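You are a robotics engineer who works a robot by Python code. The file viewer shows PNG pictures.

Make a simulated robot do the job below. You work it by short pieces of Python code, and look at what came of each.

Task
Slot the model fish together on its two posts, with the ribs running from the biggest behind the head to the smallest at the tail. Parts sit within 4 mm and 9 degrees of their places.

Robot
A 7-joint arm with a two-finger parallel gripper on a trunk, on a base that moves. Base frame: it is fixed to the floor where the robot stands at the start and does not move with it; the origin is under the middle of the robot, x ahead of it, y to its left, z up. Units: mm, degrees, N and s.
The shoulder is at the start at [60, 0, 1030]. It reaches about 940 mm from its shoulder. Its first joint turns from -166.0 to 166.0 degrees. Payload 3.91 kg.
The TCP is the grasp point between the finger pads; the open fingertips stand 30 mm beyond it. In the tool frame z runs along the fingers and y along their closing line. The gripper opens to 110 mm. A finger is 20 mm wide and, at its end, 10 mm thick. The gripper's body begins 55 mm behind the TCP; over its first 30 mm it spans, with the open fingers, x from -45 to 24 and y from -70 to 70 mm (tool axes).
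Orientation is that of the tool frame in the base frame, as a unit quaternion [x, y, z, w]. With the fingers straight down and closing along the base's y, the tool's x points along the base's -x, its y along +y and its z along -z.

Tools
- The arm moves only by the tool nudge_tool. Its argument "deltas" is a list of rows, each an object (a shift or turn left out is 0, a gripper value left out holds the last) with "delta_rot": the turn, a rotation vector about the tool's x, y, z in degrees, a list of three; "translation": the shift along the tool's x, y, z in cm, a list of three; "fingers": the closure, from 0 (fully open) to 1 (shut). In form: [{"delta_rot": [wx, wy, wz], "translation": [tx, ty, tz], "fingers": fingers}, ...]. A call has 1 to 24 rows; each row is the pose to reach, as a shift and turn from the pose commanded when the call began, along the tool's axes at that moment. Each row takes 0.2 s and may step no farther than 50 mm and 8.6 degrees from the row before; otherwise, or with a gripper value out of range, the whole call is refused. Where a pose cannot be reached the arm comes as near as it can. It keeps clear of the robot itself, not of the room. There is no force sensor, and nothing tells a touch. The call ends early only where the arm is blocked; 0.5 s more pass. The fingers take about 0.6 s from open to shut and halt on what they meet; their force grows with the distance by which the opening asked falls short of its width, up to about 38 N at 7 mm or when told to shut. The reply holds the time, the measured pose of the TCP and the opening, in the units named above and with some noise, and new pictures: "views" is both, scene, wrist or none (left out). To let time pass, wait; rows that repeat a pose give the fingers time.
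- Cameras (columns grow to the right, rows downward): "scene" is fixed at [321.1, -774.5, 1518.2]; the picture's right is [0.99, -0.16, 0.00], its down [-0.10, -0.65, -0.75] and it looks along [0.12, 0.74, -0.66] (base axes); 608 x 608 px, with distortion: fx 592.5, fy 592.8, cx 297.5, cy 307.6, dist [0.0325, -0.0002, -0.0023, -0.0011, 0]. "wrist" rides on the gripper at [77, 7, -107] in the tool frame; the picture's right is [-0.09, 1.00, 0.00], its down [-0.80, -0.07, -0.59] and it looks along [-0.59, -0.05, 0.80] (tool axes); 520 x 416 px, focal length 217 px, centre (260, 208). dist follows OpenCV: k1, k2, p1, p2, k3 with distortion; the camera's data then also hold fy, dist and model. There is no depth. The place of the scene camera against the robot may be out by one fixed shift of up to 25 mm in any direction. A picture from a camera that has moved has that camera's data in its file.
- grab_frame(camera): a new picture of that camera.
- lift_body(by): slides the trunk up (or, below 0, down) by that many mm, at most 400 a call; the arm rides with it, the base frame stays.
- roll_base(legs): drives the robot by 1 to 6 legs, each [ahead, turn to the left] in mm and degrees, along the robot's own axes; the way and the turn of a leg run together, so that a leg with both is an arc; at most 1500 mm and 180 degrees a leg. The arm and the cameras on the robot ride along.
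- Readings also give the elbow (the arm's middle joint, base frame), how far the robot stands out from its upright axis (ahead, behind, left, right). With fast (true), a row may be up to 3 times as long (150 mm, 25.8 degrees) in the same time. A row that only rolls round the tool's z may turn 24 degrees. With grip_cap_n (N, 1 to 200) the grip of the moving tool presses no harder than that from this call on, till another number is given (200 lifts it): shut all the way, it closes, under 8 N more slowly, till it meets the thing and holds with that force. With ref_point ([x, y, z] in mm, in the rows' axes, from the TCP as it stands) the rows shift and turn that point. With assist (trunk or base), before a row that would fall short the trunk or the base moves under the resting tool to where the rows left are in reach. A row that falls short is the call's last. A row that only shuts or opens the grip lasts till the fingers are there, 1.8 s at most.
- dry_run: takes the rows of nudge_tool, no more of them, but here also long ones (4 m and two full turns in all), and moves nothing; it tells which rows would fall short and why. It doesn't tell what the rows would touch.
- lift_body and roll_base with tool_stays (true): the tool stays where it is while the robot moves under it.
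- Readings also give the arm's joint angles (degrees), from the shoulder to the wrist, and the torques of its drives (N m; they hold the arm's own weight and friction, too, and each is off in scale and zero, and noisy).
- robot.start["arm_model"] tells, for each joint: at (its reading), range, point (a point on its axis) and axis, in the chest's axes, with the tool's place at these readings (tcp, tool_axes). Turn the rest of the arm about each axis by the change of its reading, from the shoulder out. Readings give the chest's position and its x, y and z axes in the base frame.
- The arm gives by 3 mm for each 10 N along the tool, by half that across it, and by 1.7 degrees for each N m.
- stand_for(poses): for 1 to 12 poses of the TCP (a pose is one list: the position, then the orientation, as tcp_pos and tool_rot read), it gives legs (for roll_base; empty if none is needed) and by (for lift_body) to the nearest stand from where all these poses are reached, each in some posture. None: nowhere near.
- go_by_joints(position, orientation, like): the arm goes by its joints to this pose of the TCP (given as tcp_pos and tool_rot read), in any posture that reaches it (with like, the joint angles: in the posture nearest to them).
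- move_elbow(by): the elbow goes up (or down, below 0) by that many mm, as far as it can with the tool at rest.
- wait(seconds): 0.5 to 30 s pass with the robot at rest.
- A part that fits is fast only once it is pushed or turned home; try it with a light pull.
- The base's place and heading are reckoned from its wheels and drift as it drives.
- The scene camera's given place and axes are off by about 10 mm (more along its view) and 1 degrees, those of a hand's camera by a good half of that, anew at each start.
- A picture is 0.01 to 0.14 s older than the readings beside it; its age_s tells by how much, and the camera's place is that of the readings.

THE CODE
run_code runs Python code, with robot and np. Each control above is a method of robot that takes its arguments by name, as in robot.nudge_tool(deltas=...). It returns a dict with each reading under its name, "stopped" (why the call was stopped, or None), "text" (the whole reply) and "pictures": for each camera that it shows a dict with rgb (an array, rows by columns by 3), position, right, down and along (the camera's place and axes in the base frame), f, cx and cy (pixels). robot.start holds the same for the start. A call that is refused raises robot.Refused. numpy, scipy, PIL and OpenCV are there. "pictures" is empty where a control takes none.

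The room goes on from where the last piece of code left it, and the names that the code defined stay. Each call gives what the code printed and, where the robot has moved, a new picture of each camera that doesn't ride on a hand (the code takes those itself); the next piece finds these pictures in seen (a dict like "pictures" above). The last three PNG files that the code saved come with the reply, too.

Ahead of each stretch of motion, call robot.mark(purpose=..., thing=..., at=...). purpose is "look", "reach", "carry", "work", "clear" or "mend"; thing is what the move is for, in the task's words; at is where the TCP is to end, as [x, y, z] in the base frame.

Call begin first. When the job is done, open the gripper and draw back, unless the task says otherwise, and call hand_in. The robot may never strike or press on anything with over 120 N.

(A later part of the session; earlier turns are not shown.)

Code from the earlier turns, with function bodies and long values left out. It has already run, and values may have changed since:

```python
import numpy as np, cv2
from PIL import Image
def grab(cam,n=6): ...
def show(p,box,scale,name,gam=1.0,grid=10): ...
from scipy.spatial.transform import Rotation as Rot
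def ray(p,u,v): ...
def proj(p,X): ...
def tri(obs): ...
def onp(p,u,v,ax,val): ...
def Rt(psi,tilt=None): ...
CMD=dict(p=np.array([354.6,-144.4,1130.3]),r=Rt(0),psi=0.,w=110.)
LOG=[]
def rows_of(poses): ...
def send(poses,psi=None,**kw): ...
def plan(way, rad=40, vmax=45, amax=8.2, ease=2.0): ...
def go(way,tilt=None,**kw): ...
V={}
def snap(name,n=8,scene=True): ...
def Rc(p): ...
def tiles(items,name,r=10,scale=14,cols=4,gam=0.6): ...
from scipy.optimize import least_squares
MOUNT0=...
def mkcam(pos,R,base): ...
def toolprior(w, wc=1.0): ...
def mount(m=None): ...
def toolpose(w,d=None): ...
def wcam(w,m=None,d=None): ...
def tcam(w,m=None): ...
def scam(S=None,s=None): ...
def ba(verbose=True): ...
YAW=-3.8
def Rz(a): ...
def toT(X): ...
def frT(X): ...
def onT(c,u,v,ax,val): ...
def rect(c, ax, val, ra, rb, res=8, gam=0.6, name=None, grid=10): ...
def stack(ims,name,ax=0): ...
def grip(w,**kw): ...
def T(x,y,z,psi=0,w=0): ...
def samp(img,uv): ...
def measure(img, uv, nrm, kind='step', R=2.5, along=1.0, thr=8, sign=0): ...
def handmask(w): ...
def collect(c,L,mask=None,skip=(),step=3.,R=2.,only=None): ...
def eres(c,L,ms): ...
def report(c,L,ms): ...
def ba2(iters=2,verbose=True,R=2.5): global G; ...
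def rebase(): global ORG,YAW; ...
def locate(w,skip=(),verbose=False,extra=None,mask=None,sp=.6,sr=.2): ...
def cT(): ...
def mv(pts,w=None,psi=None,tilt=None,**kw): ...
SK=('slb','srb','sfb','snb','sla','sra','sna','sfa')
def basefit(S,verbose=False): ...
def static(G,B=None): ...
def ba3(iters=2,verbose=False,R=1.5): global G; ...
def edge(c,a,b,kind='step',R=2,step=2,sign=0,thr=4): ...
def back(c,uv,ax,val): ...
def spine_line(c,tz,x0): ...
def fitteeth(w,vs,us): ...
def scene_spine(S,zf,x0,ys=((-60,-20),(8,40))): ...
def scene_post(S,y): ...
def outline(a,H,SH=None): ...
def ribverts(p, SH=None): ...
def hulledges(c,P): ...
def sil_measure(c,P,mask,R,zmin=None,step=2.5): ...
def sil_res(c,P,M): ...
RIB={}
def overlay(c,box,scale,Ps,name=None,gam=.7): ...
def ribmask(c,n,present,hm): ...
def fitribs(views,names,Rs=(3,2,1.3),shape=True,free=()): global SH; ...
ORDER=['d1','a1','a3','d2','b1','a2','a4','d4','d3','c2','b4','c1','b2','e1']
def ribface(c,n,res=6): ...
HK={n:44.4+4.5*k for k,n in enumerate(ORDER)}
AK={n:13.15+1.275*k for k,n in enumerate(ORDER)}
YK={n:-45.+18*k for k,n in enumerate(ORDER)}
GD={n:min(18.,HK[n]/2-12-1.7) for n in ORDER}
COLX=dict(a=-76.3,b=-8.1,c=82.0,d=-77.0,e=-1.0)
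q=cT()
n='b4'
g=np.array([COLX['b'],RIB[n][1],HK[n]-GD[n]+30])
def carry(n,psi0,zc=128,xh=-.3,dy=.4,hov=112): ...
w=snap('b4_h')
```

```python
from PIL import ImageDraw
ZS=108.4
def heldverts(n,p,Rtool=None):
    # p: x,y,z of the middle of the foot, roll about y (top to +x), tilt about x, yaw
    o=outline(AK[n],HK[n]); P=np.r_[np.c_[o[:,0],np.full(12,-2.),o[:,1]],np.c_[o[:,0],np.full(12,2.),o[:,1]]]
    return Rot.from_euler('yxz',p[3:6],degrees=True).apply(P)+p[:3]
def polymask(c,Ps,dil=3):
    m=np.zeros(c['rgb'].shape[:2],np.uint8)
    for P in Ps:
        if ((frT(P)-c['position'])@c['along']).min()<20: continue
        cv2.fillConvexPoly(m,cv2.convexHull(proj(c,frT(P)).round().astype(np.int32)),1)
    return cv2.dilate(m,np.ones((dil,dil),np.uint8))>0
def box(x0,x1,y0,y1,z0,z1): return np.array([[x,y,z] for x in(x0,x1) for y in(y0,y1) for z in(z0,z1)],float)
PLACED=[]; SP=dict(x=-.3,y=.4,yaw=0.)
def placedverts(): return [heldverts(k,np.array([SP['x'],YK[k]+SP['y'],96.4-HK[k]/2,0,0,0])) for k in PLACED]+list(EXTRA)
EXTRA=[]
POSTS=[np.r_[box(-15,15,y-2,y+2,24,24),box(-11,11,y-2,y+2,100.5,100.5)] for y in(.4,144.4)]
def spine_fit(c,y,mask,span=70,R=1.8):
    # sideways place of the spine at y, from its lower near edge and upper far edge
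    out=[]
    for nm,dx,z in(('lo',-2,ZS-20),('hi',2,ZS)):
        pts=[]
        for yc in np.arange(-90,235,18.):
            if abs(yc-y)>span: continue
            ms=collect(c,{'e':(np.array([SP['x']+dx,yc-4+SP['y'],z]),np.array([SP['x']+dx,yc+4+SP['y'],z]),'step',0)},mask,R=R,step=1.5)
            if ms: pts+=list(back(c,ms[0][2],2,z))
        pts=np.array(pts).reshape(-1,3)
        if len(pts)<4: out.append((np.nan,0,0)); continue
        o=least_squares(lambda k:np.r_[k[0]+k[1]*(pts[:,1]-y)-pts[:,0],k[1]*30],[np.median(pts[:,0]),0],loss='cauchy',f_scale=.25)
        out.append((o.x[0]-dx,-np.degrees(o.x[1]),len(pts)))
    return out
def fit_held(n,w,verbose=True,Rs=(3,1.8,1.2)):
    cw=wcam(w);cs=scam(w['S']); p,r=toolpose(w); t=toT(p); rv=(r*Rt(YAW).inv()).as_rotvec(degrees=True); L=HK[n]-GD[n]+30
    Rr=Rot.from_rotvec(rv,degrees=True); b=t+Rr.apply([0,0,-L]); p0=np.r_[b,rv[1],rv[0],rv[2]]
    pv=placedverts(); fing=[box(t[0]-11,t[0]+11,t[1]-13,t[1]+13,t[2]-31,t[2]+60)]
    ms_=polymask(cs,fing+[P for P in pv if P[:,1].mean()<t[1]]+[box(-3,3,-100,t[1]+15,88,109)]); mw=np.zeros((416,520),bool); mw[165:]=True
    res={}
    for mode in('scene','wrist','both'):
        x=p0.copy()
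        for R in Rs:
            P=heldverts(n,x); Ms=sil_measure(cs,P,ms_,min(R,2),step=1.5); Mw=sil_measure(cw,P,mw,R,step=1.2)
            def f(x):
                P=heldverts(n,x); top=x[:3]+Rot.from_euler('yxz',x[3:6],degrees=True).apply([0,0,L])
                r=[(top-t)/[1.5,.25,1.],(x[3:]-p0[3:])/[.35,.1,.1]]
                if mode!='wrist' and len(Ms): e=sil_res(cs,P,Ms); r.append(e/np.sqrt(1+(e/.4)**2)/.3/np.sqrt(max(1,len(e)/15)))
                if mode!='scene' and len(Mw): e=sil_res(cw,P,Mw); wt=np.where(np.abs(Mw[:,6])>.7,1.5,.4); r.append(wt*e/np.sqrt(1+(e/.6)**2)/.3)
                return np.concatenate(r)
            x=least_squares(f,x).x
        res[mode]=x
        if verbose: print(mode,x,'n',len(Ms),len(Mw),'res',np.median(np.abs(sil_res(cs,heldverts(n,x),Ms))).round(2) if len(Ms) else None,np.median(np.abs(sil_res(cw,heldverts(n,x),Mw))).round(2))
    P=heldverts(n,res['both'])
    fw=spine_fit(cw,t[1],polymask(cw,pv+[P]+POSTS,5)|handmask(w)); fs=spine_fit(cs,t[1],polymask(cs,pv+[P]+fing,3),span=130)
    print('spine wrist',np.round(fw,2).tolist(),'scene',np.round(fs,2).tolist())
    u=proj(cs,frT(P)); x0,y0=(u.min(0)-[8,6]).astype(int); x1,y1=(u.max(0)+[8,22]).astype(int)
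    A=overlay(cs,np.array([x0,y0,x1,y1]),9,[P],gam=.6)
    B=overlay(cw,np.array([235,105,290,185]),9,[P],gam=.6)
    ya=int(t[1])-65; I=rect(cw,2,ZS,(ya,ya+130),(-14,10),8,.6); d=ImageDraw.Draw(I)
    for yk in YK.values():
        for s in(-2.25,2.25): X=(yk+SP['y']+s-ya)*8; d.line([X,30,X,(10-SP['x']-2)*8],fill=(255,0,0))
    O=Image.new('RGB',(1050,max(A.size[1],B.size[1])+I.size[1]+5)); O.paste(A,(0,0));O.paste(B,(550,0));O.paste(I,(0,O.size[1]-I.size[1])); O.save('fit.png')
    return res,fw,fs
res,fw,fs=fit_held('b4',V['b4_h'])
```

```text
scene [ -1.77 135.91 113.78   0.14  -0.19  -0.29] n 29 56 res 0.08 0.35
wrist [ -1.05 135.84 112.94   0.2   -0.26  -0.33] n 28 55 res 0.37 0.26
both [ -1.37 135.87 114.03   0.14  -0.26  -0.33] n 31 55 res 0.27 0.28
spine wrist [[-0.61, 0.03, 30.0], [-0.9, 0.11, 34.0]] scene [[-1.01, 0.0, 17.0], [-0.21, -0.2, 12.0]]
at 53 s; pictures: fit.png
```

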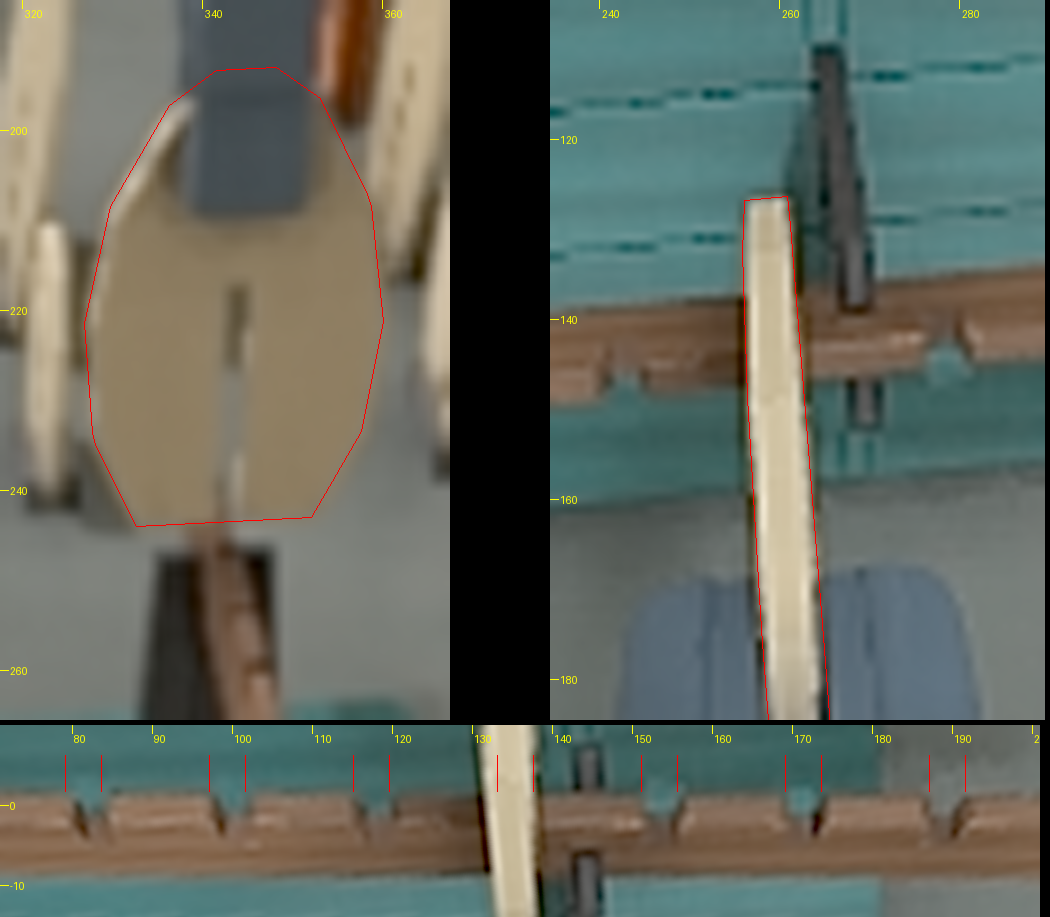

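```python
def tq(res=None): return np.array((res or CMD['res'])['joint torques'])
def enter(n,dx,dy,zb,depth=4.):
    # zb: measured height of the rib's foot
    robot.mark(purpose='work',thing='rib %d of 14 (from the smallest)'%(ORDER.index(n)+1),at=frT([0,YK[n],96.4+HK[n]/2-GD[n]+30]).tolist())
    q=cT()+[dx,dy,0]; t0=tq(); gap=zb-ZS; ST.update(q=q,zb=zb,t0=t0,n=n)
    mv([q+[0,0,-gap*.25],q+[0,0,-gap*.8],q+[0,0,-gap-depth]])
    d=tq()-t0; print('torque change',d)
    return d[1]<2.2 and d[3]<1.3
def seat(over=1.5):
    q=ST['q'];n=ST['n']; z0=cT()[2]; z1=q[2]-(ST['zb']-(96.4-HK[n]/2)); zs=list(np.linspace(z0,z1+7,max(2,int(np.ceil((z0-z1-7)/16))+1))[1:])+[z1+2,z1-over]
    mv([[q[0],q[1],z] for z in zs]); print('torque change',tq()-ST['t0']); ST['z1']=z1
ST={}
if enter('b4',.85,-.4,114.): seat()
w=snap('b4_s',6); locate(w,SK,sp=1.5,sr=.25); print('expected tool z',96.4+HK['b4']/2-GD['b4']+30)
stack([show(w,(200,110,320,230),5,None,0.6,grid=10),show(w['S'],(310,190,380,300),6,None,.7,grid=10)],'a.png',1)
```

```text
t 53.8 cmd [ 517.01    9.42 1039.53] err [1.29 0.08 1.07] drot [-0.11  0.12  0.08] grip 2.6 stopped None
torque change [-0.64 -0.14  0.23  0.36 -0.07  0.01  0.08]
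t 55.0 cmd [517.01   9.42 985.33] err [ 5.09  0.78 44.87] drot [-0.04 -1.14  0.08] grip 3.2 stopped stopped in row 4: the arm was blocked; the commanded pose is now the measured one
torque change [ 0.13  0.26  0.11 -0.12  0.05  0.15 -0.02]
tool [  4.12 136.83 182.19] rot [ 0.15 -0.89  0.13] minus cmd [ 3.57  1.83 32.59] d [ 1.    1.09  3.04  0.12 -0.16  0.07]
expected tool z 153.10000000000002
at 55 s; pictures: scene, a.png
```

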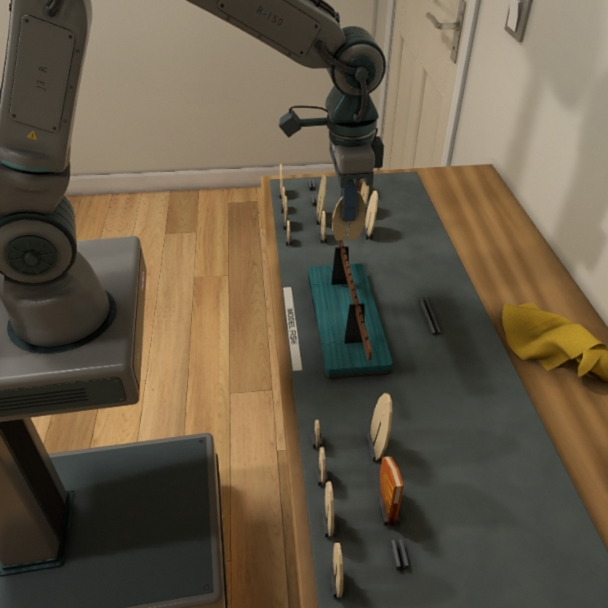

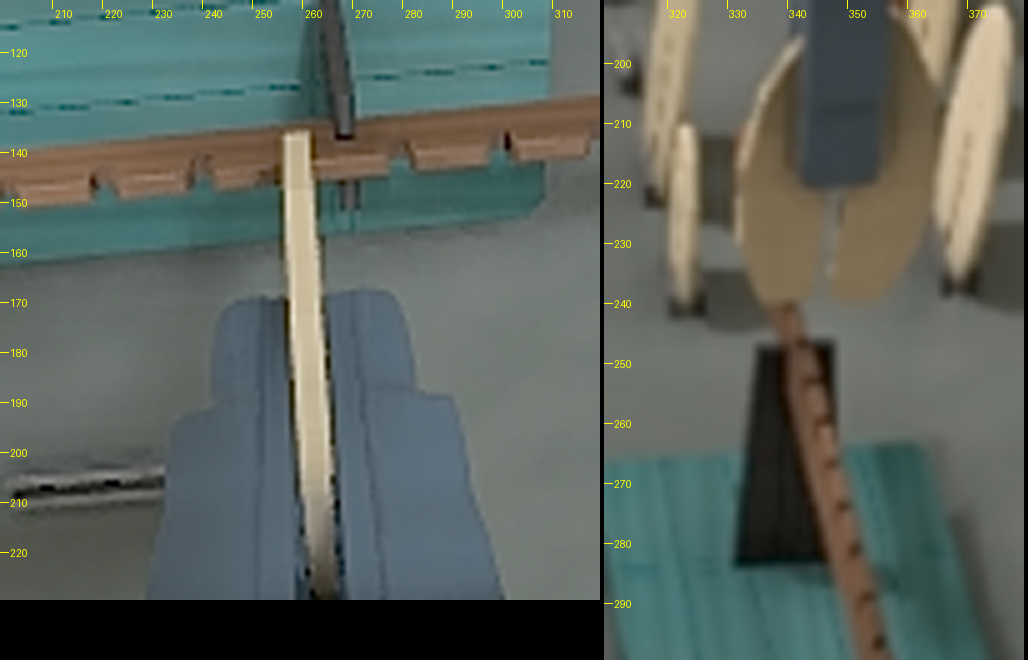

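```python
print(CMD['res']['text'])
for p,r,res in LOG:
    e=(np.array(res['tcp_pos'])-p)@Rz(YAW); dr=(Rot.from_quat(res['tool_rot'])*r.inv()).as_rotvec(degrees=True)
    print(res['clock'],toT(p),'err',e,'rot',dr,res['joint angles'],res['chest position'])
import io,contextlib
for k,w in V.items():
    if k in('b4_s',): continue
    R2=Rot.from_matrix(Rc(w)@MOUNT0['R'].T); p2=w['position']-R2.apply(MOUNT0['t'])
    if k in ('w7','w8','w9','w10','w18','w20','w21','w22','w23'):
        with contextlib.redirect_stdout(io.StringIO()): locate(w,SK,sp=2,sr=.25)
    p,r=toolpose(w)
    print(k,toT(w['cmd_p']),'vision',(p-w['cmd_p'])@Rz(YAW),(r*w['cmd_r'].inv()).as_rotvec(degrees=True),'reading',(w['tcp']-w['cmd_p'])@Rz(YAW),'cam',(p2-w['cmd_p'])@Rz(YAW),(R2*w['cmd_r'].inv()).as_rotvec(degrees=True))
```

```text
52  0.02  8.7 ] rot [ 0.    0.   -0.24] [9.0, 25.7, -8.2, 110.7, 5.1, 43.9, -16.1] [-0.3, 0.5, 1030.9]
14.1 [ 0.86 -0.21 91.77] err [-0.01 -0.15 -0.6 ] rot [ 0.    0.11 -0.24] [8.9, 25.4, -8.2, 110.7, 5.0, 44.4, -16.0] [-0.4, 0.7, 1029.4]
14.6 [ 0.86 -0.21 94.77] err [ 0.24  0.76 -0.9 ] rot [ 0.    0.11 -0.24] [8.9, 25.1, -8.3, 110.5, 4.9, 44.8, -15.9] [-0.2, 0.6, 1029.6]
15.4 [ 0.86 -0.21 76.02] err [-0.44  0.32 13.65] rot [-0.   -0.11 -0.24] [9.0, 25.8, -8.1, 110.7, 5.1, 43.9, -16.1] [-1.0, -0.8, 1030.2]
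16.2 [ 0.86 -0.21 93.02] err [-0.45  0.52  1.35] rot [ 0.    0.11 -0.24] [8.9, 25.1, -8.2, 110.7, 4.9, 44.7, -15.9] [-0.5, 0.2, 1029.3]
16.9 [ 0.86 -0.21 88.02] err [-0.74  0.4   1.65] rot [ 0.    0.11 -0.24] [8.9, 25.5, -8.1, 110.8, 5.0, 44.0, -15.9] [-0.7, 0.2, 1029.6]
17.5 [ 0.86 -0.21 88.02] err [-0.74  0.3   0.35] rot [0.   0.11 0.22] [9.0, 25.6, -8.0, 111.0, 4.9, 43.8, -16.2] [-0.5, 0.2, 1029.5]
20.3 [-33.5  339.33 203.52] err [ 1.64 -0.06  1.35] rot [ 0.01 -0.11  0.02] [-21.7, 19.2, 5.7, 99.0, -2.2, 61.8, 16.8] [-0.4, 0.4, 1029.5]
23.1 [ -6.22 452.27 158.52] err [-1.4  -0.5  -0.05] rot [ 0.33  0.15 -0.07] [-22.0, 34.8, 19.2, 83.4, -11.7, 63.8, -43.1] [-0.5, 0.3, 1029.5]
24.7 [ -7.54 452.48  81.52] err [-0.04  0.4   1.95] rot [ 0.16 -0.17 -0.15] [-23.1, 40.0, 17.6, 87.7, -14.0, 54.2, -41.2] [-0.4, 0.4, 1029.5]
25.3 [ -7.54 452.48  81.52] err [1.28 0.08 1.75] rot [ 0.01  0.16 -0.07] [-23.1, 40.1, 17.7, 87.5, -13.8, 54.6, -41.3] [-0.6, 0.4, 1029.5]
29.1 [  1.03 143.55 110.52] err [ 1.18  0.15 -0.15] rot [ 0.    0.11 -0.01] [-4.4, 22.7, -2.7, 111.2, 1.5, 46.3, 4.5] [-0.4, 0.4, 1029.5]
30.2 [  1.04 144.15 101.02] err [0.8  0.73 0.85] rot [ 0.    0.   -0.01] [-4.5, 23.4, -2.6, 111.8, 1.5, 44.8, 4.7] [-0.4, 0.2, 1029.5]
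31.1 [  1.04 144.15  87.02] err [-0.06  0.17  4.35] rot [ 0.11 -0.12  0.11] [-4.5, 24.4, -2.5, 112.4, 1.6, 43.2, 4.6] [-0.1, -0.1, 1029.6]
31.8 [  1.04 144.15  90.52] err [-0.17  0.26  0.55] rot [ 0.11 -0.12  0.11] [-4.5, 24.3, -2.6, 112.5, 1.5, 43.2, 4.6] [0.4, 0.7, 1030.3]
35.3 [141.36  70.91  78.52] err [-0.1  -0.22  2.35] rot [ 0.09  0.24 -0.31] [-6.8, 44.3, -20.7, 81.2, 17.0, 57.8, 76.3] [0.4, 0.6, 1030.4]
36.7 [140.56  70.91  38.22] err [ 0.25 -1.05 -1.25] rot [ 0.    0.   -0.07] [-6.3, 47.3, -19.7, 82.8, 18.1, 53.0, 75.3] [0.5, 0.7, 1030.4]
37.3 [140.56  70.91  38.22] err [ 0.35 -1.04 -1.35] rot [ 0.    0.   -0.07] [-6.3, 47.3, -19.7, 82.8, 18.1, 53.1, 75.3] [0.5, 0.7, 1030.4]
39.8 [  0.06  71.25 142.02] err [-0.33  0.36  0.35] rot [-0.08  0.08 -0.07] [-13.2, 20.9, -24.3, 110.1, 10.8, 51.3, 77.2] [0.6, 0.7, 1030.4]
40.8 [ -1.34  71.05 133.02] err [-0.87  1.24  1.65] rot [-0.24  0.09  0.01] [-13.3, 21.2, -24.2, 111.1, 10.9, 49.9, 77.2] [0.4, 0.7, 1030.5]
41.6 [ -1.34  71.05 123.02] err [-1.95  0.77  7.25] rot [-0.57 -0.06 -0.23] [-13.4, 21.8, -24.2, 111.3, 11.0, 49.1, 77.4] [-1.2, 0.4, 1031.1]
42.3 [ -0.44  71.05 128.02] err [-2.32  0.3   2.55] rot [-0.49  0.01 -0.27] [-13.2, 21.7, -24.1, 111.2, 10.9, 49.3, 76.8] [0.4, 1.1, 1030.6]
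43.2 [ -0.44  71.05 134.52] err [-1.17  1.17  1.15] rot [ 0.   0.  -0.1] [-13.1, 21.2, -24.0, 110.8, 11.1, 50.1, 76.5] [0.7, 1.1, 1030.7]
44.2 [ -0.34  70.45 120.02] err [ 0.35 -0.03  4.05] rot [ 0.49 -0.01 -0.02] [-12.2, 22.3, -23.4, 111.3, 12.3, 48.7, 75.2] [0.4, 1.1, 1030.9]
44.8 [ -0.64  70.45 123.52] err [-0.77  0.18  0.45] rot [ 0.07 -0.25 -0.1 ] [-12.5, 22.2, -23.6, 111.5, 11.8, 48.4, 75.7] [0.7, 1.1, 1030.7]
48.3 [ -8.1  515.91 101.4 ] err [-0.36  1.63 -0.73] rot [-0.   -0.16 -0.04] [-47.6, 44.0, -13.3, 75.9, 10.5, 61.2, 126.6] [0.6, 1.2, 1030.7]
48.8 [ -8.1  515.91 101.4 ] err [ 0.06  1.36 -0.93] rot [-0.   -0.16 -0.04] [-47.6, 44.0, -13.3, 75.9, 10.5, 61.1, 126.5] [0.6, 1.2, 1030.7]
52.7 [ -0.3 135.4 213.4] err [-1.8   1.82  1.97] rot [-0.11  0.23 -0.38] [-8.7, 14.3, -8.7, 104.3, 2.3, 61.8, 3.0] [0.6, 1.1, 1030.7]
53.8 [  0.55 135.   203.8 ] err [1.29 0.16 1.07] rot [-0.11  0.12  0.08] [-8.5, 15.3, -8.5, 104.8, 2.5, 60.3, 2.4] [0.6, 1.1, 1030.7]
55.0 [  0.55 135.   149.6 ] err [ 5.04  1.09 44.87] rot [-0.04 -1.14  0.08] [-8.3, 15.8, -8.3, 105.6, 2.7, 57.6, 2.2] [0.8, 1.0, 1030.1]
w0 [-152.11  -28.5   294.57] vision [-0.3   0.2   0.67] [ 0.01 -0.03 -0.04] reading [ 0.04 -0.6   0.2 ] cam [0.68 0.87 0.42] [ 0.02 -0.02 -0.01]
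w1 [-101.   -201.29  209.27] vision [ 0.22 -0.36  0.18] [-0.12  0.07  0.3 ] reading [ 0.24 -0.69  0.  ] cam [ 0.56 -0.41  0.28] [-0.07  0.03  0.2 ]
w2 [   2.47 -336.19  164.27] vision [ 0.17  0.96 -0.2 ] [ 0.25  0.02 -0.03] reading [-0.24  0.69  0.6 ] cam [-0.48  1.68 -0.92] [ 0.26  0.12 -0.04]
w3 [  -2.54 -329.34   81.97] vision [0.46 0.02 0.03] [-0.09 -0.16 -0.03] reading [-0.2  -0.26  0.6 ] cam [ 0.94  0.7  -1.27] [-0.13 -0.2  -0.01]
w4 [  0.96  -2.06 118.97] vision [-0.31 -0.22  0.68] [ 0.08  0.01 -0.08] reading [-0.52  0.27 -0.3 ] cam [-0.67  0.55  0.72] [ 0.12  0.04 -0.21]
w5 [  0.76  -0.46 106.97] vision [-0.23 -0.38  0.53] [ 0.04  0.04 -0.25] reading [ 0.55 -0.88  0.7 ] cam [0.52 0.29 1.12] [ 0.04  0.06 -0.33]
w6 [ 0.86 -0.21 98.97] vision [-0.18 -0.32 -0.97] [ 0.36 -0.09  0.03] reading [1.66 0.45 0.3 ] cam [-0.    0.59 -0.62] [ 0.04  0.31 -0.35]
w7 [ 0.86 -0.21 81.47] vision [-0.89 -0.06  7.19] [-0.11 -0.56 -0.25] reading [-0.52  0.02  8.7 ] cam [-0.17  0.62  8.61] [-0.04 -0.08 -0.36]
w8 [ 0.86 -0.21 91.77] vision [-0.8  -0.51 -1.09] [ 0.42 -0.35  0.01] reading [-0.01 -0.15 -0.6 ] cam [0.06 0.94 0.68] [ 0.16  0.07 -0.26]
w9 [ 0.86 -0.21 94.77] vision [-0.51 -0.55 -1.18] [ 0.43 -0.37  0.01] reading [ 0.24  0.76 -0.9 ] cam [-1.33  1.37  0.87] [ 0.05  0.09 -0.31]
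w10 [ 0.86 -0.21 76.02] vision [-1.16 -0.21 13.28] [ 0.2  -0.42  0.02] reading [-0.44  0.32 13.65] cam [-1.47  0.76 14.99] [ 0.03 -0.18 -0.29]
w11 [ 0.86 -0.21 93.02] vision [-0.79 -0.02  0.41] [ 0.15 -0.18  0.02] reading [-0.45  0.52  1.35] cam [-0.75 -0.09  0.2 ] [ 0.15  0.09 -0.38]
w12 [-33.5  339.33 203.52] vision [0.66 0.14 0.59] [ 0.05 -0.14 -0.03] reading [ 1.64 -0.06  1.35] cam [-0.4   0.92  1.09] [ 0.08 -0.1  -0.03]
w13 [ -6.22 452.27 158.52] vision [-0.47 -1.45  0.54] [ 0.15  0.2  -0.05] reading [-1.4  -0.5  -0.05] cam [-0.17 -1.54  1.04] [ 0.27  0.33 -0.15]
w14 [ -7.54 452.48  81.52] vision [0.37 0.22 1.2 ] [ 0.01  0.05 -0.05] reading [1.28 0.08 1.75] cam [ 0.36 -0.68  2.36] [ 0.05  0.29 -0.01]
w15 [  1.03 143.55 110.52] vision [ 0.73 -0.12 -0.75] [0.05 0.03 0.03] reading [ 1.18  0.15 -0.15] cam [ 0.41  0.73 -1.08] [ 0.2   0.07 -0.05]
w16 [  1.04 144.15  87.02] vision [-0.3   0.47  3.51] [-0.02 -0.03  0.07] reading [-0.06  0.17  4.35] cam [-1.7   0.79  4.57] [ 0.14 -0.11 -0.06]
w17 [141.36  70.91  78.52] vision [-0.07  0.41  0.7 ] [ 0.12  0.1  -0.2 ] reading [-0.1  -0.22  2.35] cam [-0.46  0.64  1.23] [-0.04  0.15 -0.26]
w18 [140.56  70.91  38.22] vision [ 0.04 -0.24 -0.29] [-0.08  0.02  0.  ] reading [ 0.35 -1.04 -1.35] cam [0.69 0.32 0.56] [-0.09 -0.02 -0.03]
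w19 [  0.06  71.25 142.02] vision [ 0.98  0.76 -0.8 ] [-0.04  0.03 -0.03] reading [-0.33  0.36  0.35] cam [ 1.31  1.88 -0.59] [-0.06 -0.06 -0.16]
w20 [ -1.34  71.05 123.02] vision [-0.05  1.21  6.12] [-0.52 -0.13 -0.19] reading [-1.95  0.77  7.25] cam [1.37 2.09 6.68] [-0.5  -0.18 -0.29]
w21 [ -0.44  71.05 128.02] vision [-0.39  0.69  1.49] [-0.43 -0.04 -0.22] reading [-2.32  0.3   2.55] cam [-0.67  1.56  0.97] [-0.46  0.02 -0.19]
w22 [ -0.44  71.05 134.52] vision [0.46 1.76 0.34] [ 0.03 -0.08 -0.01] reading [-1.17  1.17  1.15] cam [0.47 1.1  0.86] [-0.03 -0.16 -0.07]
w23 [ -0.34  70.45 120.02] vision [1.03 1.53 3.94] [ 0.46 -0.16  0.05] reading [ 0.35 -0.03  4.05] cam [0.69 1.4  4.88] [ 0.54 -0.27 -0.08]
b4_pre [ -8.1  515.91 101.4 ] vision [-0.18  1.1  -0.11] [-0.01 -0.08 -0.05] reading [-0.36  1.63 -0.73] cam [-0.17  1.66  0.4 ] [-0.04 -0.07 -0.11]
b4_grip [ -8.1  515.91 101.4 ] vision [ 0.12  0.9  -0.22] [-0.01 -0.08 -0.05] reading [ 0.06  1.36 -0.93] cam [0.29 1.33 0.27] [-0.01 -0.09 -0.11]
b4_h [ -0.3 135.4 213.4] vision [-1.6   0.82  1.02] [-0.19  0.25 -0.29] reading [-1.8   1.82  1.97] cam [-0.97  1.1   0.49] [ 0.03  0.21 -0.32]
at 55 s; pictures: none, as the robot has not moved
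```

```python
def resync():
    r=CMD['res']; CMD['p']=np.array(r['tcp_pos']); CMD['r']=Rot.from_quat(r['tool_rot'])
resync()
w=V['b4_s']; w['cmd_p']=CMD['p'].copy(); w['cmd_r']=CMD['r']; w.pop('prior'); w.pop('d'); t,r=locate(w,SK,True,sp=1,sr=.2)
cs=scam(w['S']);cw=wcam(w)
x=np.array([7,t[1],123.,3,0,0])
fing=[box(t[0]-11,t[0]+11,t[1]-13,t[1]+13,t[2]-31,t[2]+60)]
for R in(4,3,2,1.3):
    Ms=sil_measure(cs,heldverts('b4',x),polymask(cs,fing),R,step=1.5)
    o=least_squares(lambda k:sil_res(cs,heldverts('b4',[k[0],t[1],k[1],k[2],0,0]),Ms),x[[0,2,3]],loss='cauchy',f_scale=.4); x[[0,2,3]]=o.x
print(x,'foot below tcp',t[2]-x[2])
stack([overlay(cs,np.array([315,175,380,260]),10,[heldverts('b4',x)]),overlay(cw,np.array([235,120,290,250]),6.5,[heldverts('b4',x)])],'a.png',1)
print(basefit(w['S']),basefit(V['b4_h']['S']),spine_fit(cw,135,handmask(w)|polymask(cw,[heldverts('b4',x)]+POSTS,5)))
stack([show(V[k]['S'],(320,235,380,370),7,None,.6) for k in('b4_h','b4_s')],'b.png',1)
```

```text
pl-30 -0.04/0.14(69)  pl-10 0.03/0.15(64)  pl10 -0.10/0.17(50)  pl30 -0.90/0.24(12)  far -0.04/0.24(52)  y1 -0.08/0.20(22)  y0 0.19/0.16(15)  lx0 -0.02/0.18(61)  lx1 0.08/0.17(59)  ly0 -0.10/0.01(3)  ly1 0.03/0.08(3)  mxa 0.21/0.13(26)  mxb 0.24/0.30(2)  mx1 -0.19/0.00(1)
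tool [  4.04 136.11 194.49] rot [-0.06 -1.19  0.13] minus cmd [-1.54  0.02  0.02] d [-0.82  0.12  0.39 -0.08 -0.07  0.04]
[  2.93 136.11 117.71   6.06   0.     0.  ] foot below tcp 76.77377135911375
[ 0.17 -0.06 -0.01] [ 0.16 -0.03 -0.02] [(np.float64(-0.8831899937078509), np.float64(0.1195098415769298), 34), (np.float64(-1.1675642500937338), np.float64(0.17453497491625317), 36)]
at 55 s; pictures: a.png, b.png
```

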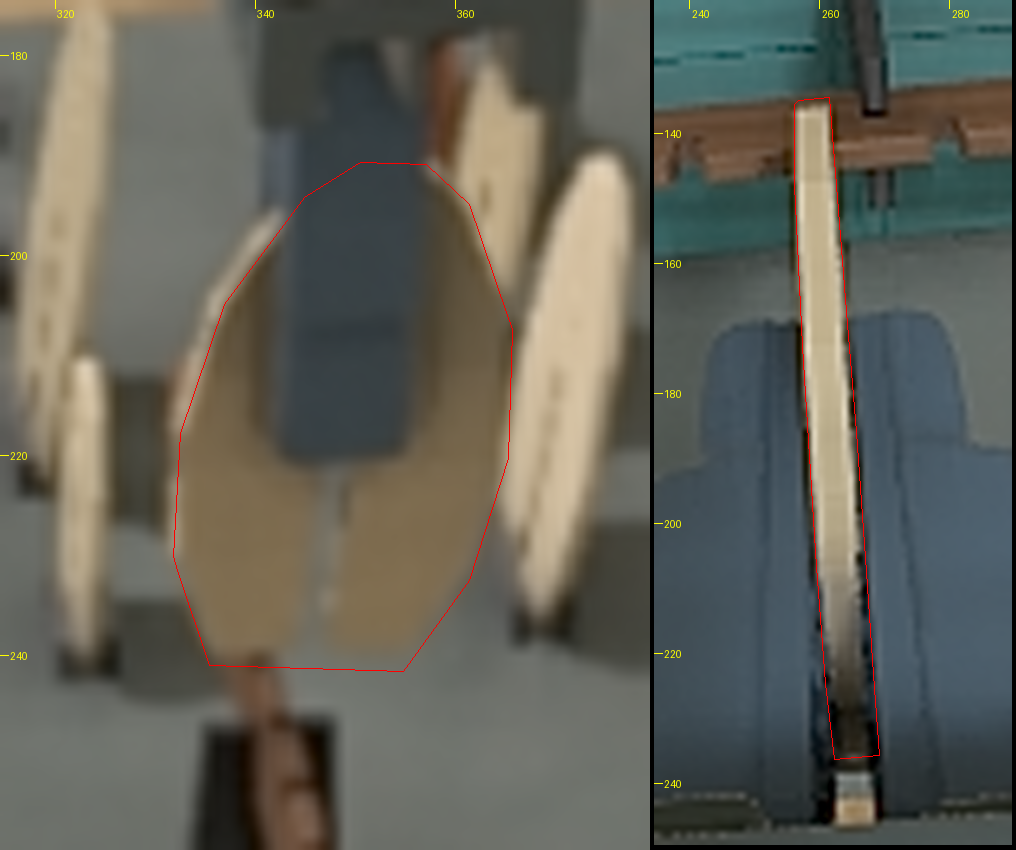

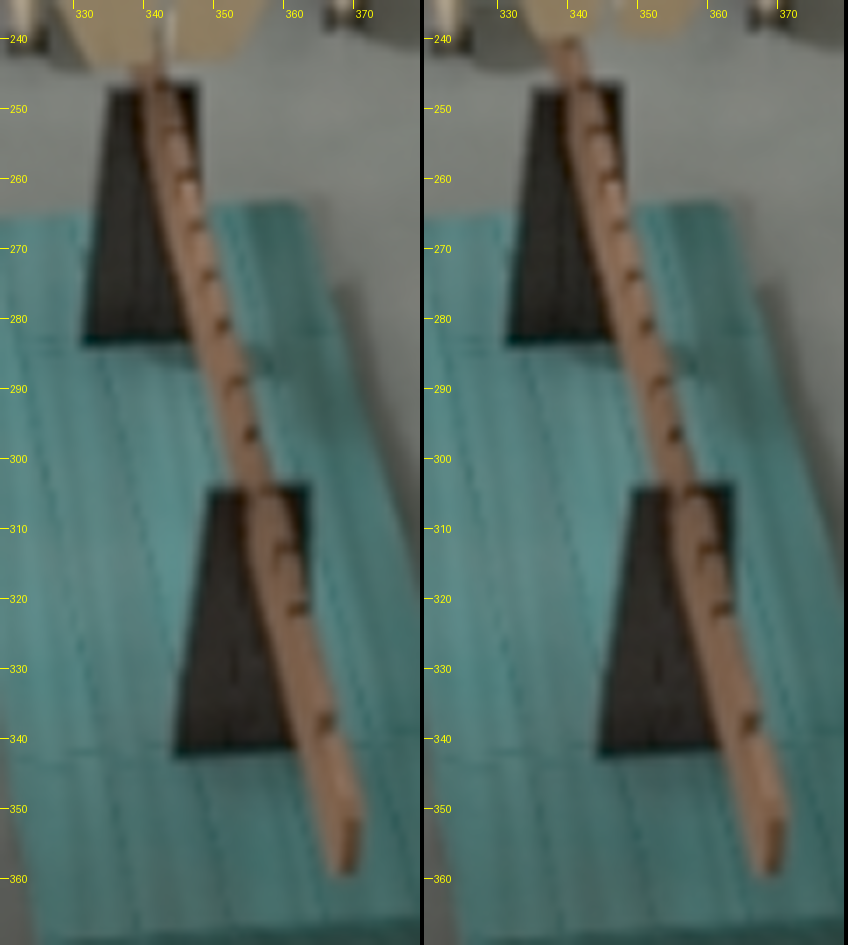

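```python
x=np.array([6.3,t[1],121.5,0,0,0])
for R in(2,1.5,1.2):
    Ms=sil_measure(cs,heldverts('b4',x),polymask(cs,fing),R,step=1.5)
    o=least_squares(lambda k:sil_res(cs,heldverts('b4',[k[0],t[1],k[1],k[2],0,0]),Ms),x[[0,2,3]],loss='cauchy',f_scale=.4); x[[0,2,3]]=o.x
print(x,'foot below tcp',t[2]-x[2])
stack([overlay(cs,np.array([315,175,380,260]),10,[heldverts('b4',x)]),overlay(cw,np.array([235,120,290,250]),6.5,[heldverts('b4',x)])],'a.png',1)
```

```text
[  2.92 136.11 117.65   6.13   0.     0.  ] foot below tcp 76.83667098056425
at 55 s; pictures: a.png
```

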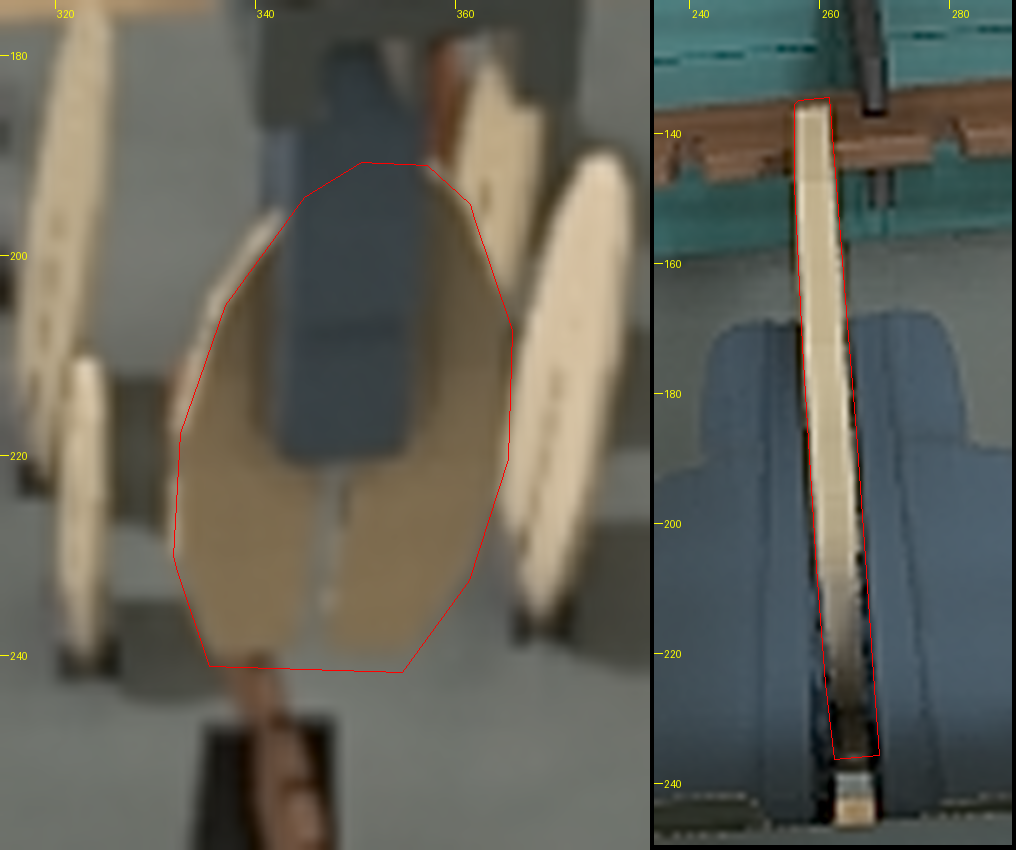

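```python
def chroma(c):
    c=dict(c); im=c['rgb']; ch=(im[...,0]-im[...,2])*1.5; c['rgb']=np.repeat(ch[...,None],3,2)+60; return c
for k,x in(('b4_s',np.array([6.3,136.1,121.5,0,0,0])),('b4_h',np.array([-1.3,135.9,113.5,0,0,0]))):
    cs=scam(V[k]['S']);cw=wcam(V[k]); t=toT(toolpose(V[k])[0]); fing=[box(t[0]-11,t[0]+11,t[1]-13,t[1]+13,t[2]-31,t[2]+60),box(-3,3,-100,160,88,109)]+[ribverts(RIB[j]) for j in('b1','c1','c2')]
    for R in(2,1.5,1.2):
        Ms=sil_measure(chroma(cs),heldverts('b4',x),polymask(cs,fing),R,step=1.5)
        o=least_squares(lambda k:sil_res(cs,heldverts('b4',[k[0],x[1],k[1],k[2],0,0]),Ms),x[[0,2,3]],loss='cauchy',f_scale=.4); x[[0,2,3]]=o.x
    print(k,x,'foot below tcp',t[2]-x[2],len(Ms),np.median(o.fun))
    stack([overlay(cs,np.array([315,175,380,260]),8,[heldverts('b4',x)]),overlay(chroma(cs),np.array([315,175,380,260]),8,[heldverts('b4',x)]),overlay(cw,np.array([240,115,285,250]),5,[heldverts('b4',x)])],k+'.png',1)
```

```text
b4_s [  3.62 136.1  120.14   2.57   0.     0.  ] foot below tcp 74.34573053758409 35 -0.1383297025055384
b4_h [  0.19 135.9  113.64  -1.75   0.     0.  ] foot below tcp 100.77729811129122 42 -0.11686884345484899
at 55 s; pictures: b4_s.png, b4_h.png
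```

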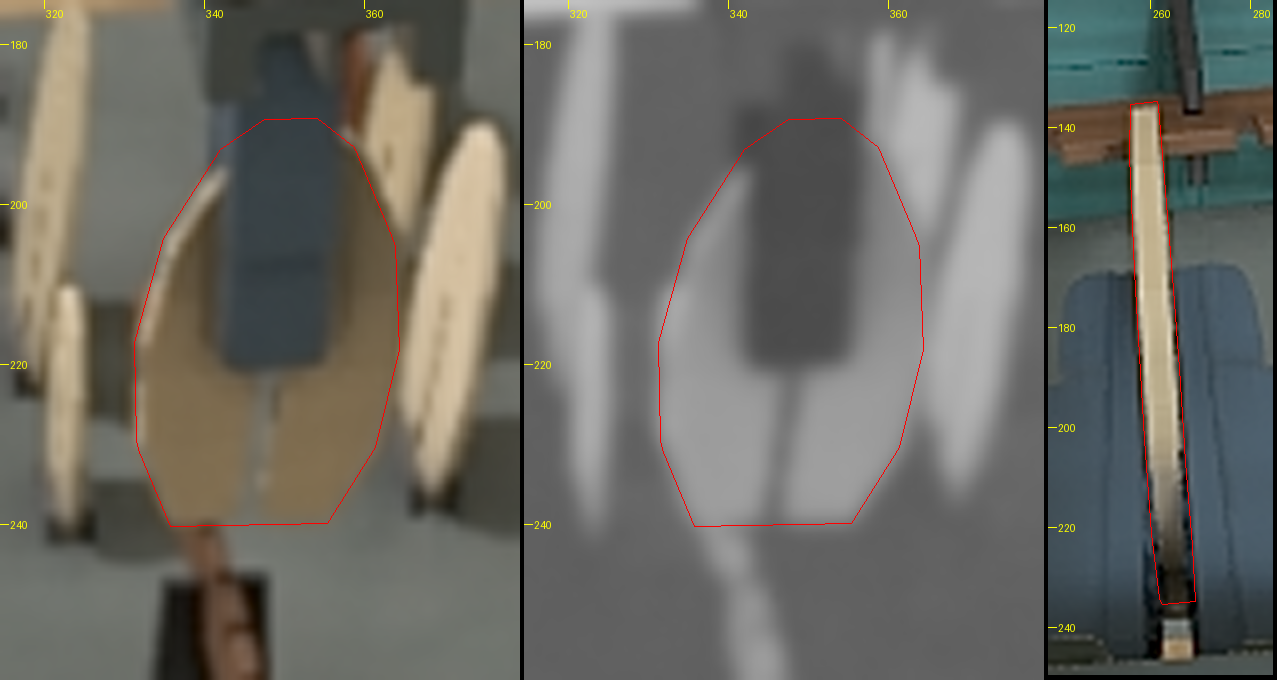

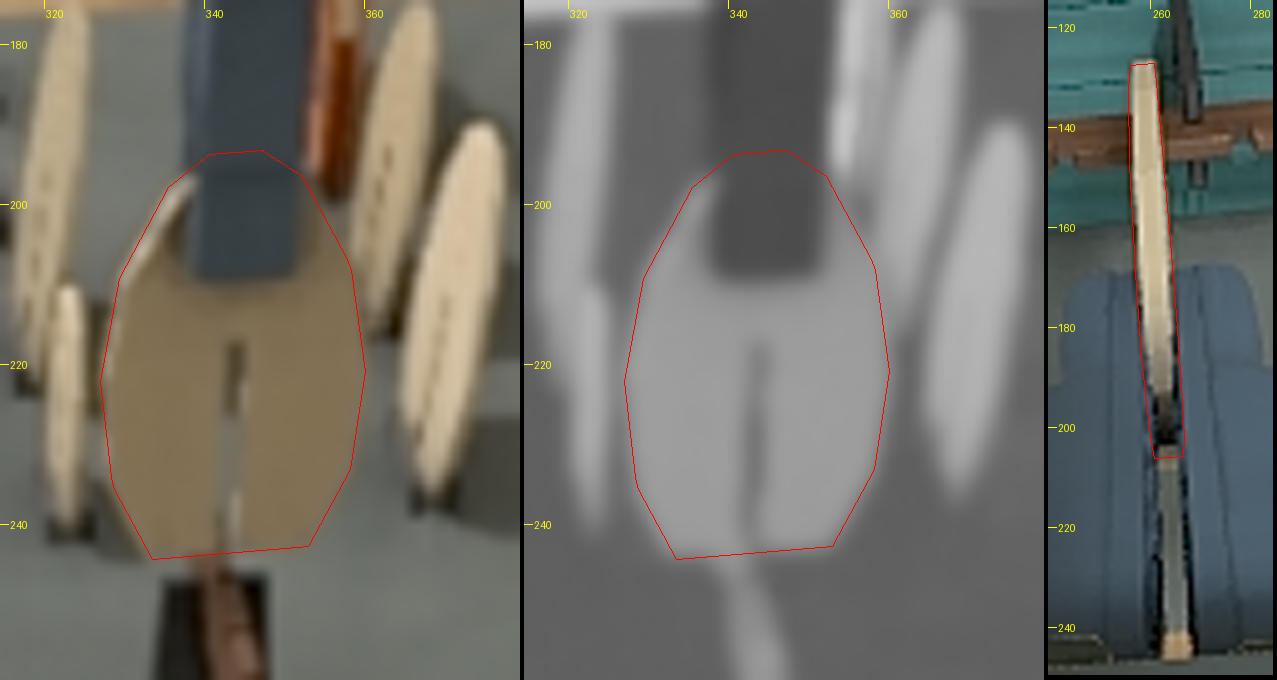

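```python
def slotline(S,n,x,z0=4,z1=None):
    cs=chroma(scam(S)); z1=HK[n]/2+2 if z1 is None else z1
    R=Rot.from_euler('yxz',x[3:6],degrees=True)
    uv=edge(cs,R.apply([0,0,z0])+x[:3],R.apply([0,0,z1])+x[:3],'line',R=2,step=1.5)
    return back(cs,uv,1,x[1])
for k,x,z1 in(('b4_h',np.array([-1.3,135.9,113.5,0,0,0]),None),('b4_s',np.array([4.,136.1,120.5,2,0,0]),36)):
    P=slotline(V[k]['S'],'b4',x,z1=z1); print(k,P[:,0],P[:,2]); kk=np.polyfit(P[:,2]-x[2],P[:,0],1); print('foot x',kk[1],'roll',np.degrees(kk[0]))
stack([show(V[k],(248,115,282,250),7,None,.45,grid=5) for k in('b4_pre','b4_grip','b4_h','b4_s')],'a.png',1)
```

```text
b4_h [-0.49 -0.79 -0.84 -0.75 -0.67 -0.62 -0.67 -0.78 -0.89 -0.96 -0.98 -0.9  -0.82 -0.75 -0.76] [117.39 120.57 123.7  126.8  129.88 132.96 136.04 139.11 142.17 145.21 148.22 151.22 154.2  157.16 160.13]
foot x -0.6563321841989079 roll -0.2733345431706003
b4_s [3.87 4.08 4.3  4.56 4.84 5.07 5.39 5.7  5.93 6.16 6.39] [124.55 127.79 131.02 134.23 137.42 140.6  143.75 146.89 150.03 153.16 156.27]
foot x 3.474026229518234 roll 4.706051494209253
at 55 s; pictures: a.png
```

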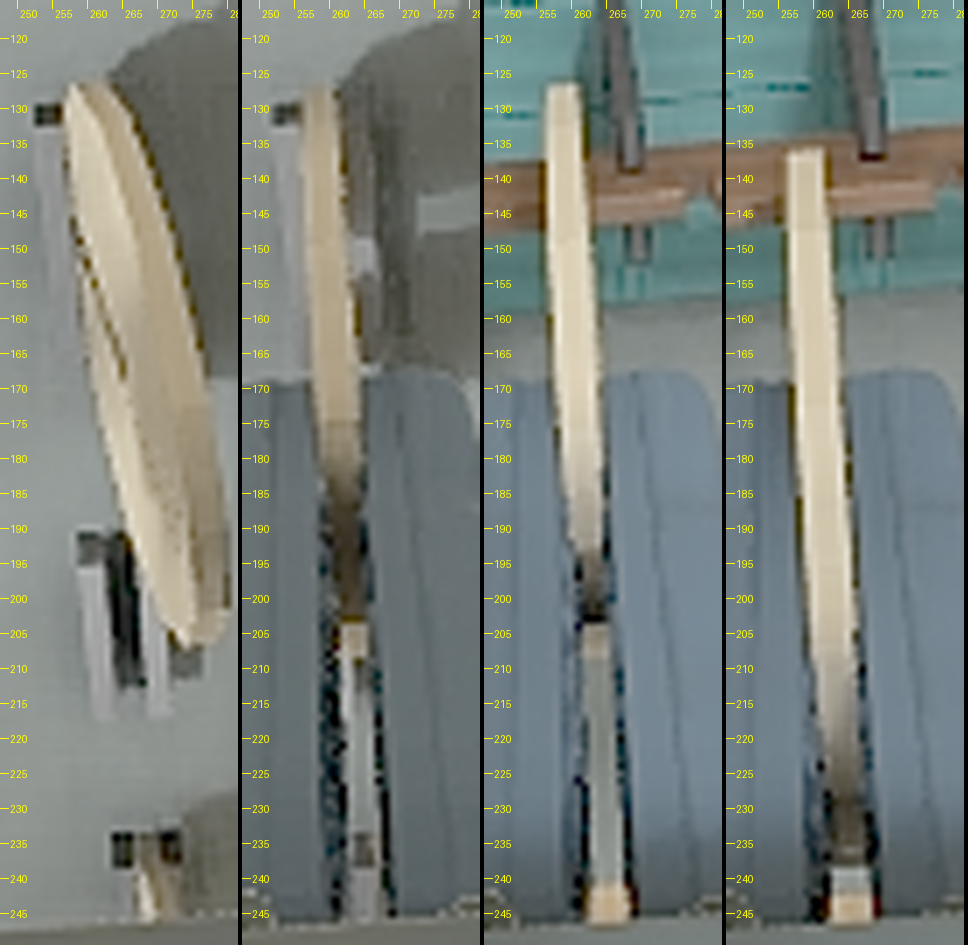

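```python
CMD['p']=frT([4.6,136.1,194.5]); CMD['r']=Rot.from_rotvec([-.05,-1.16,.1],degrees=True)*Rt(YAW); CMD['psi']=YAW
robot.mark(purpose='mend',thing='rib 11 of 14 (from the smallest)',at=frT([90,135,77]).tolist())
go([T(92,135,200),T(92,135,100),T(92,135,77.5)],rad=[32,2],vmax=35)
w=snap('b4_m',6); t,r=locate(w,SK,True,mask=polymask(wcam(w),POSTS+[box(-3,3,-102,246,88,109)],5))
stack([show(w,(200,90,320,250),5,None,0.6,grid=10),show(w['S'],(360,220,430,310),9,None,.7,grid=10)],'a.png',1)
```

```text
t 56.9 cmd [608.28   3.81 913.23] err [ 0.22 -0.91 -1.33] drot [0.13 0.45 0.08] grip 3.3 stopped None
pl10 -0.06/0.07(98)  pl30 0.13/0.11(114)  far -0.07/0.16(110)  y1 -0.02/0.21(28)
tool [ 92.14 135.11  76.83] rot [0.2  0.38 0.13] minus cmd [ 0.14  0.11 -0.67] d [-0.03  0.33  0.2   0.07  0.08  0.09]
at 57 s; pictures: scene, a.png
```

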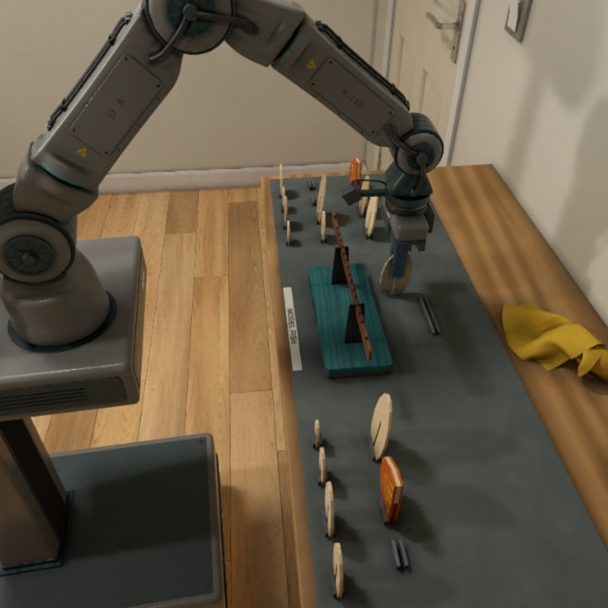

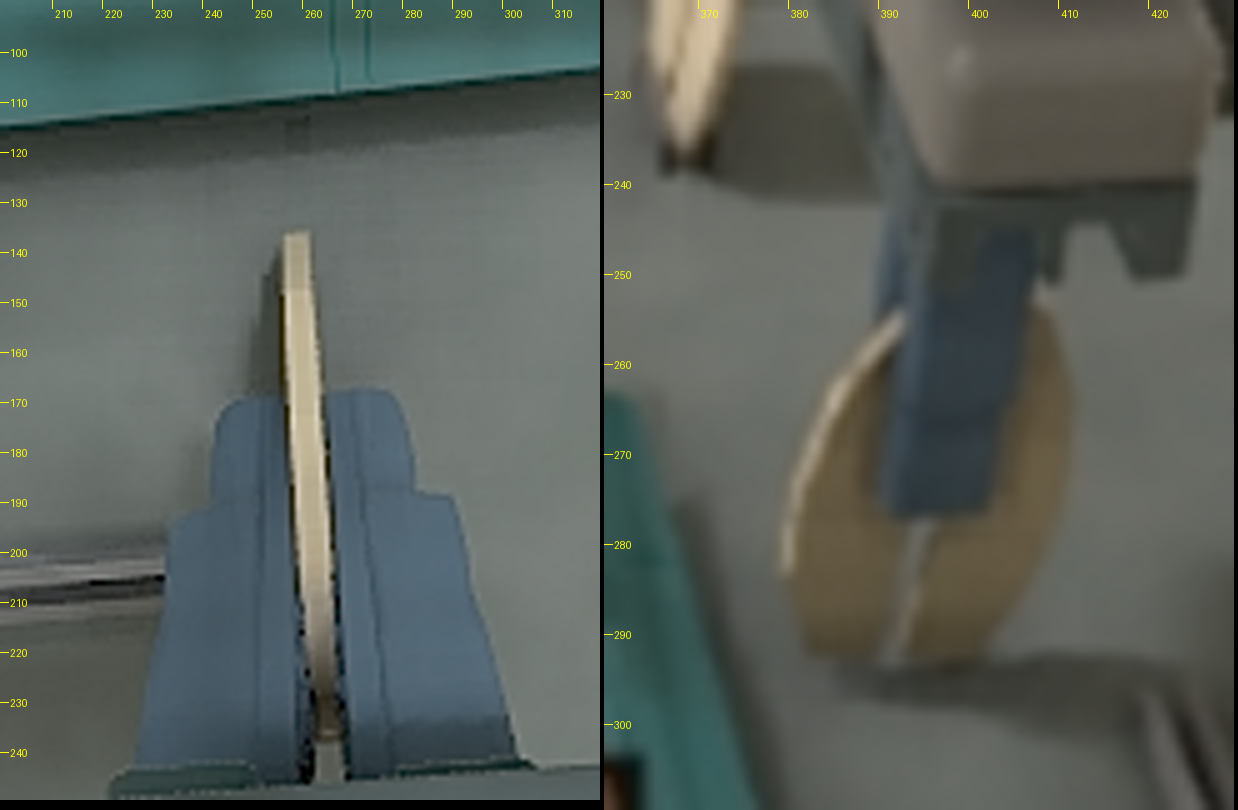

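```python
q=cT()
send([(frT(q+[0,0,-.6]),CMD['r'],0),(frT(q+[0,0,-.6]),CMD['r'],7.5)])
mv([q+[-1,0,8],q+[-2.3,0,18],[q[0]-2.6,q[1],101.8]])
w=snap('b4_m2',6); t,r=locate(w,SK,False,mask=polymask(wcam(w),POSTS+[box(-3,3,-102,246,88,109)],5))
P=slotline(w['S'],'b4',np.array([t[0],135.1,0,0,0,0])); kk=np.polyfit(P[:,2],P[:,0],1); print('foot x',kk[1],'roll',np.degrees(kk[0]))
stack([show(w,(200,90,320,250),5,None,0.6,grid=10),show(w['S'],(360,220,430,310),9,None,.7,grid=10)],'a.png',1)
```

```text
t 57.7 cmd [608.28   3.81 912.63] err [ 0.22 -0.81 -0.53] drot [0.13 0.45 0.08] grip 8.0 stopped None
t 58.7 cmd [605.69   3.97 937.53] err [ 1.01  0.33 -1.03] drot [0.13 0.45 0.08] grip 8.0 stopped None
tool [ 89.52 134.73 100.91] rot [0.14 0.41 0.13] minus cmd [ 0.12 -0.27 -0.89] d [-0.75 -0.09 -0.43  0.02  0.11  0.1 ]
foot x 89.40058831784837 roll 0.23423153667429567
at 59 s; pictures: scene, a.png
```

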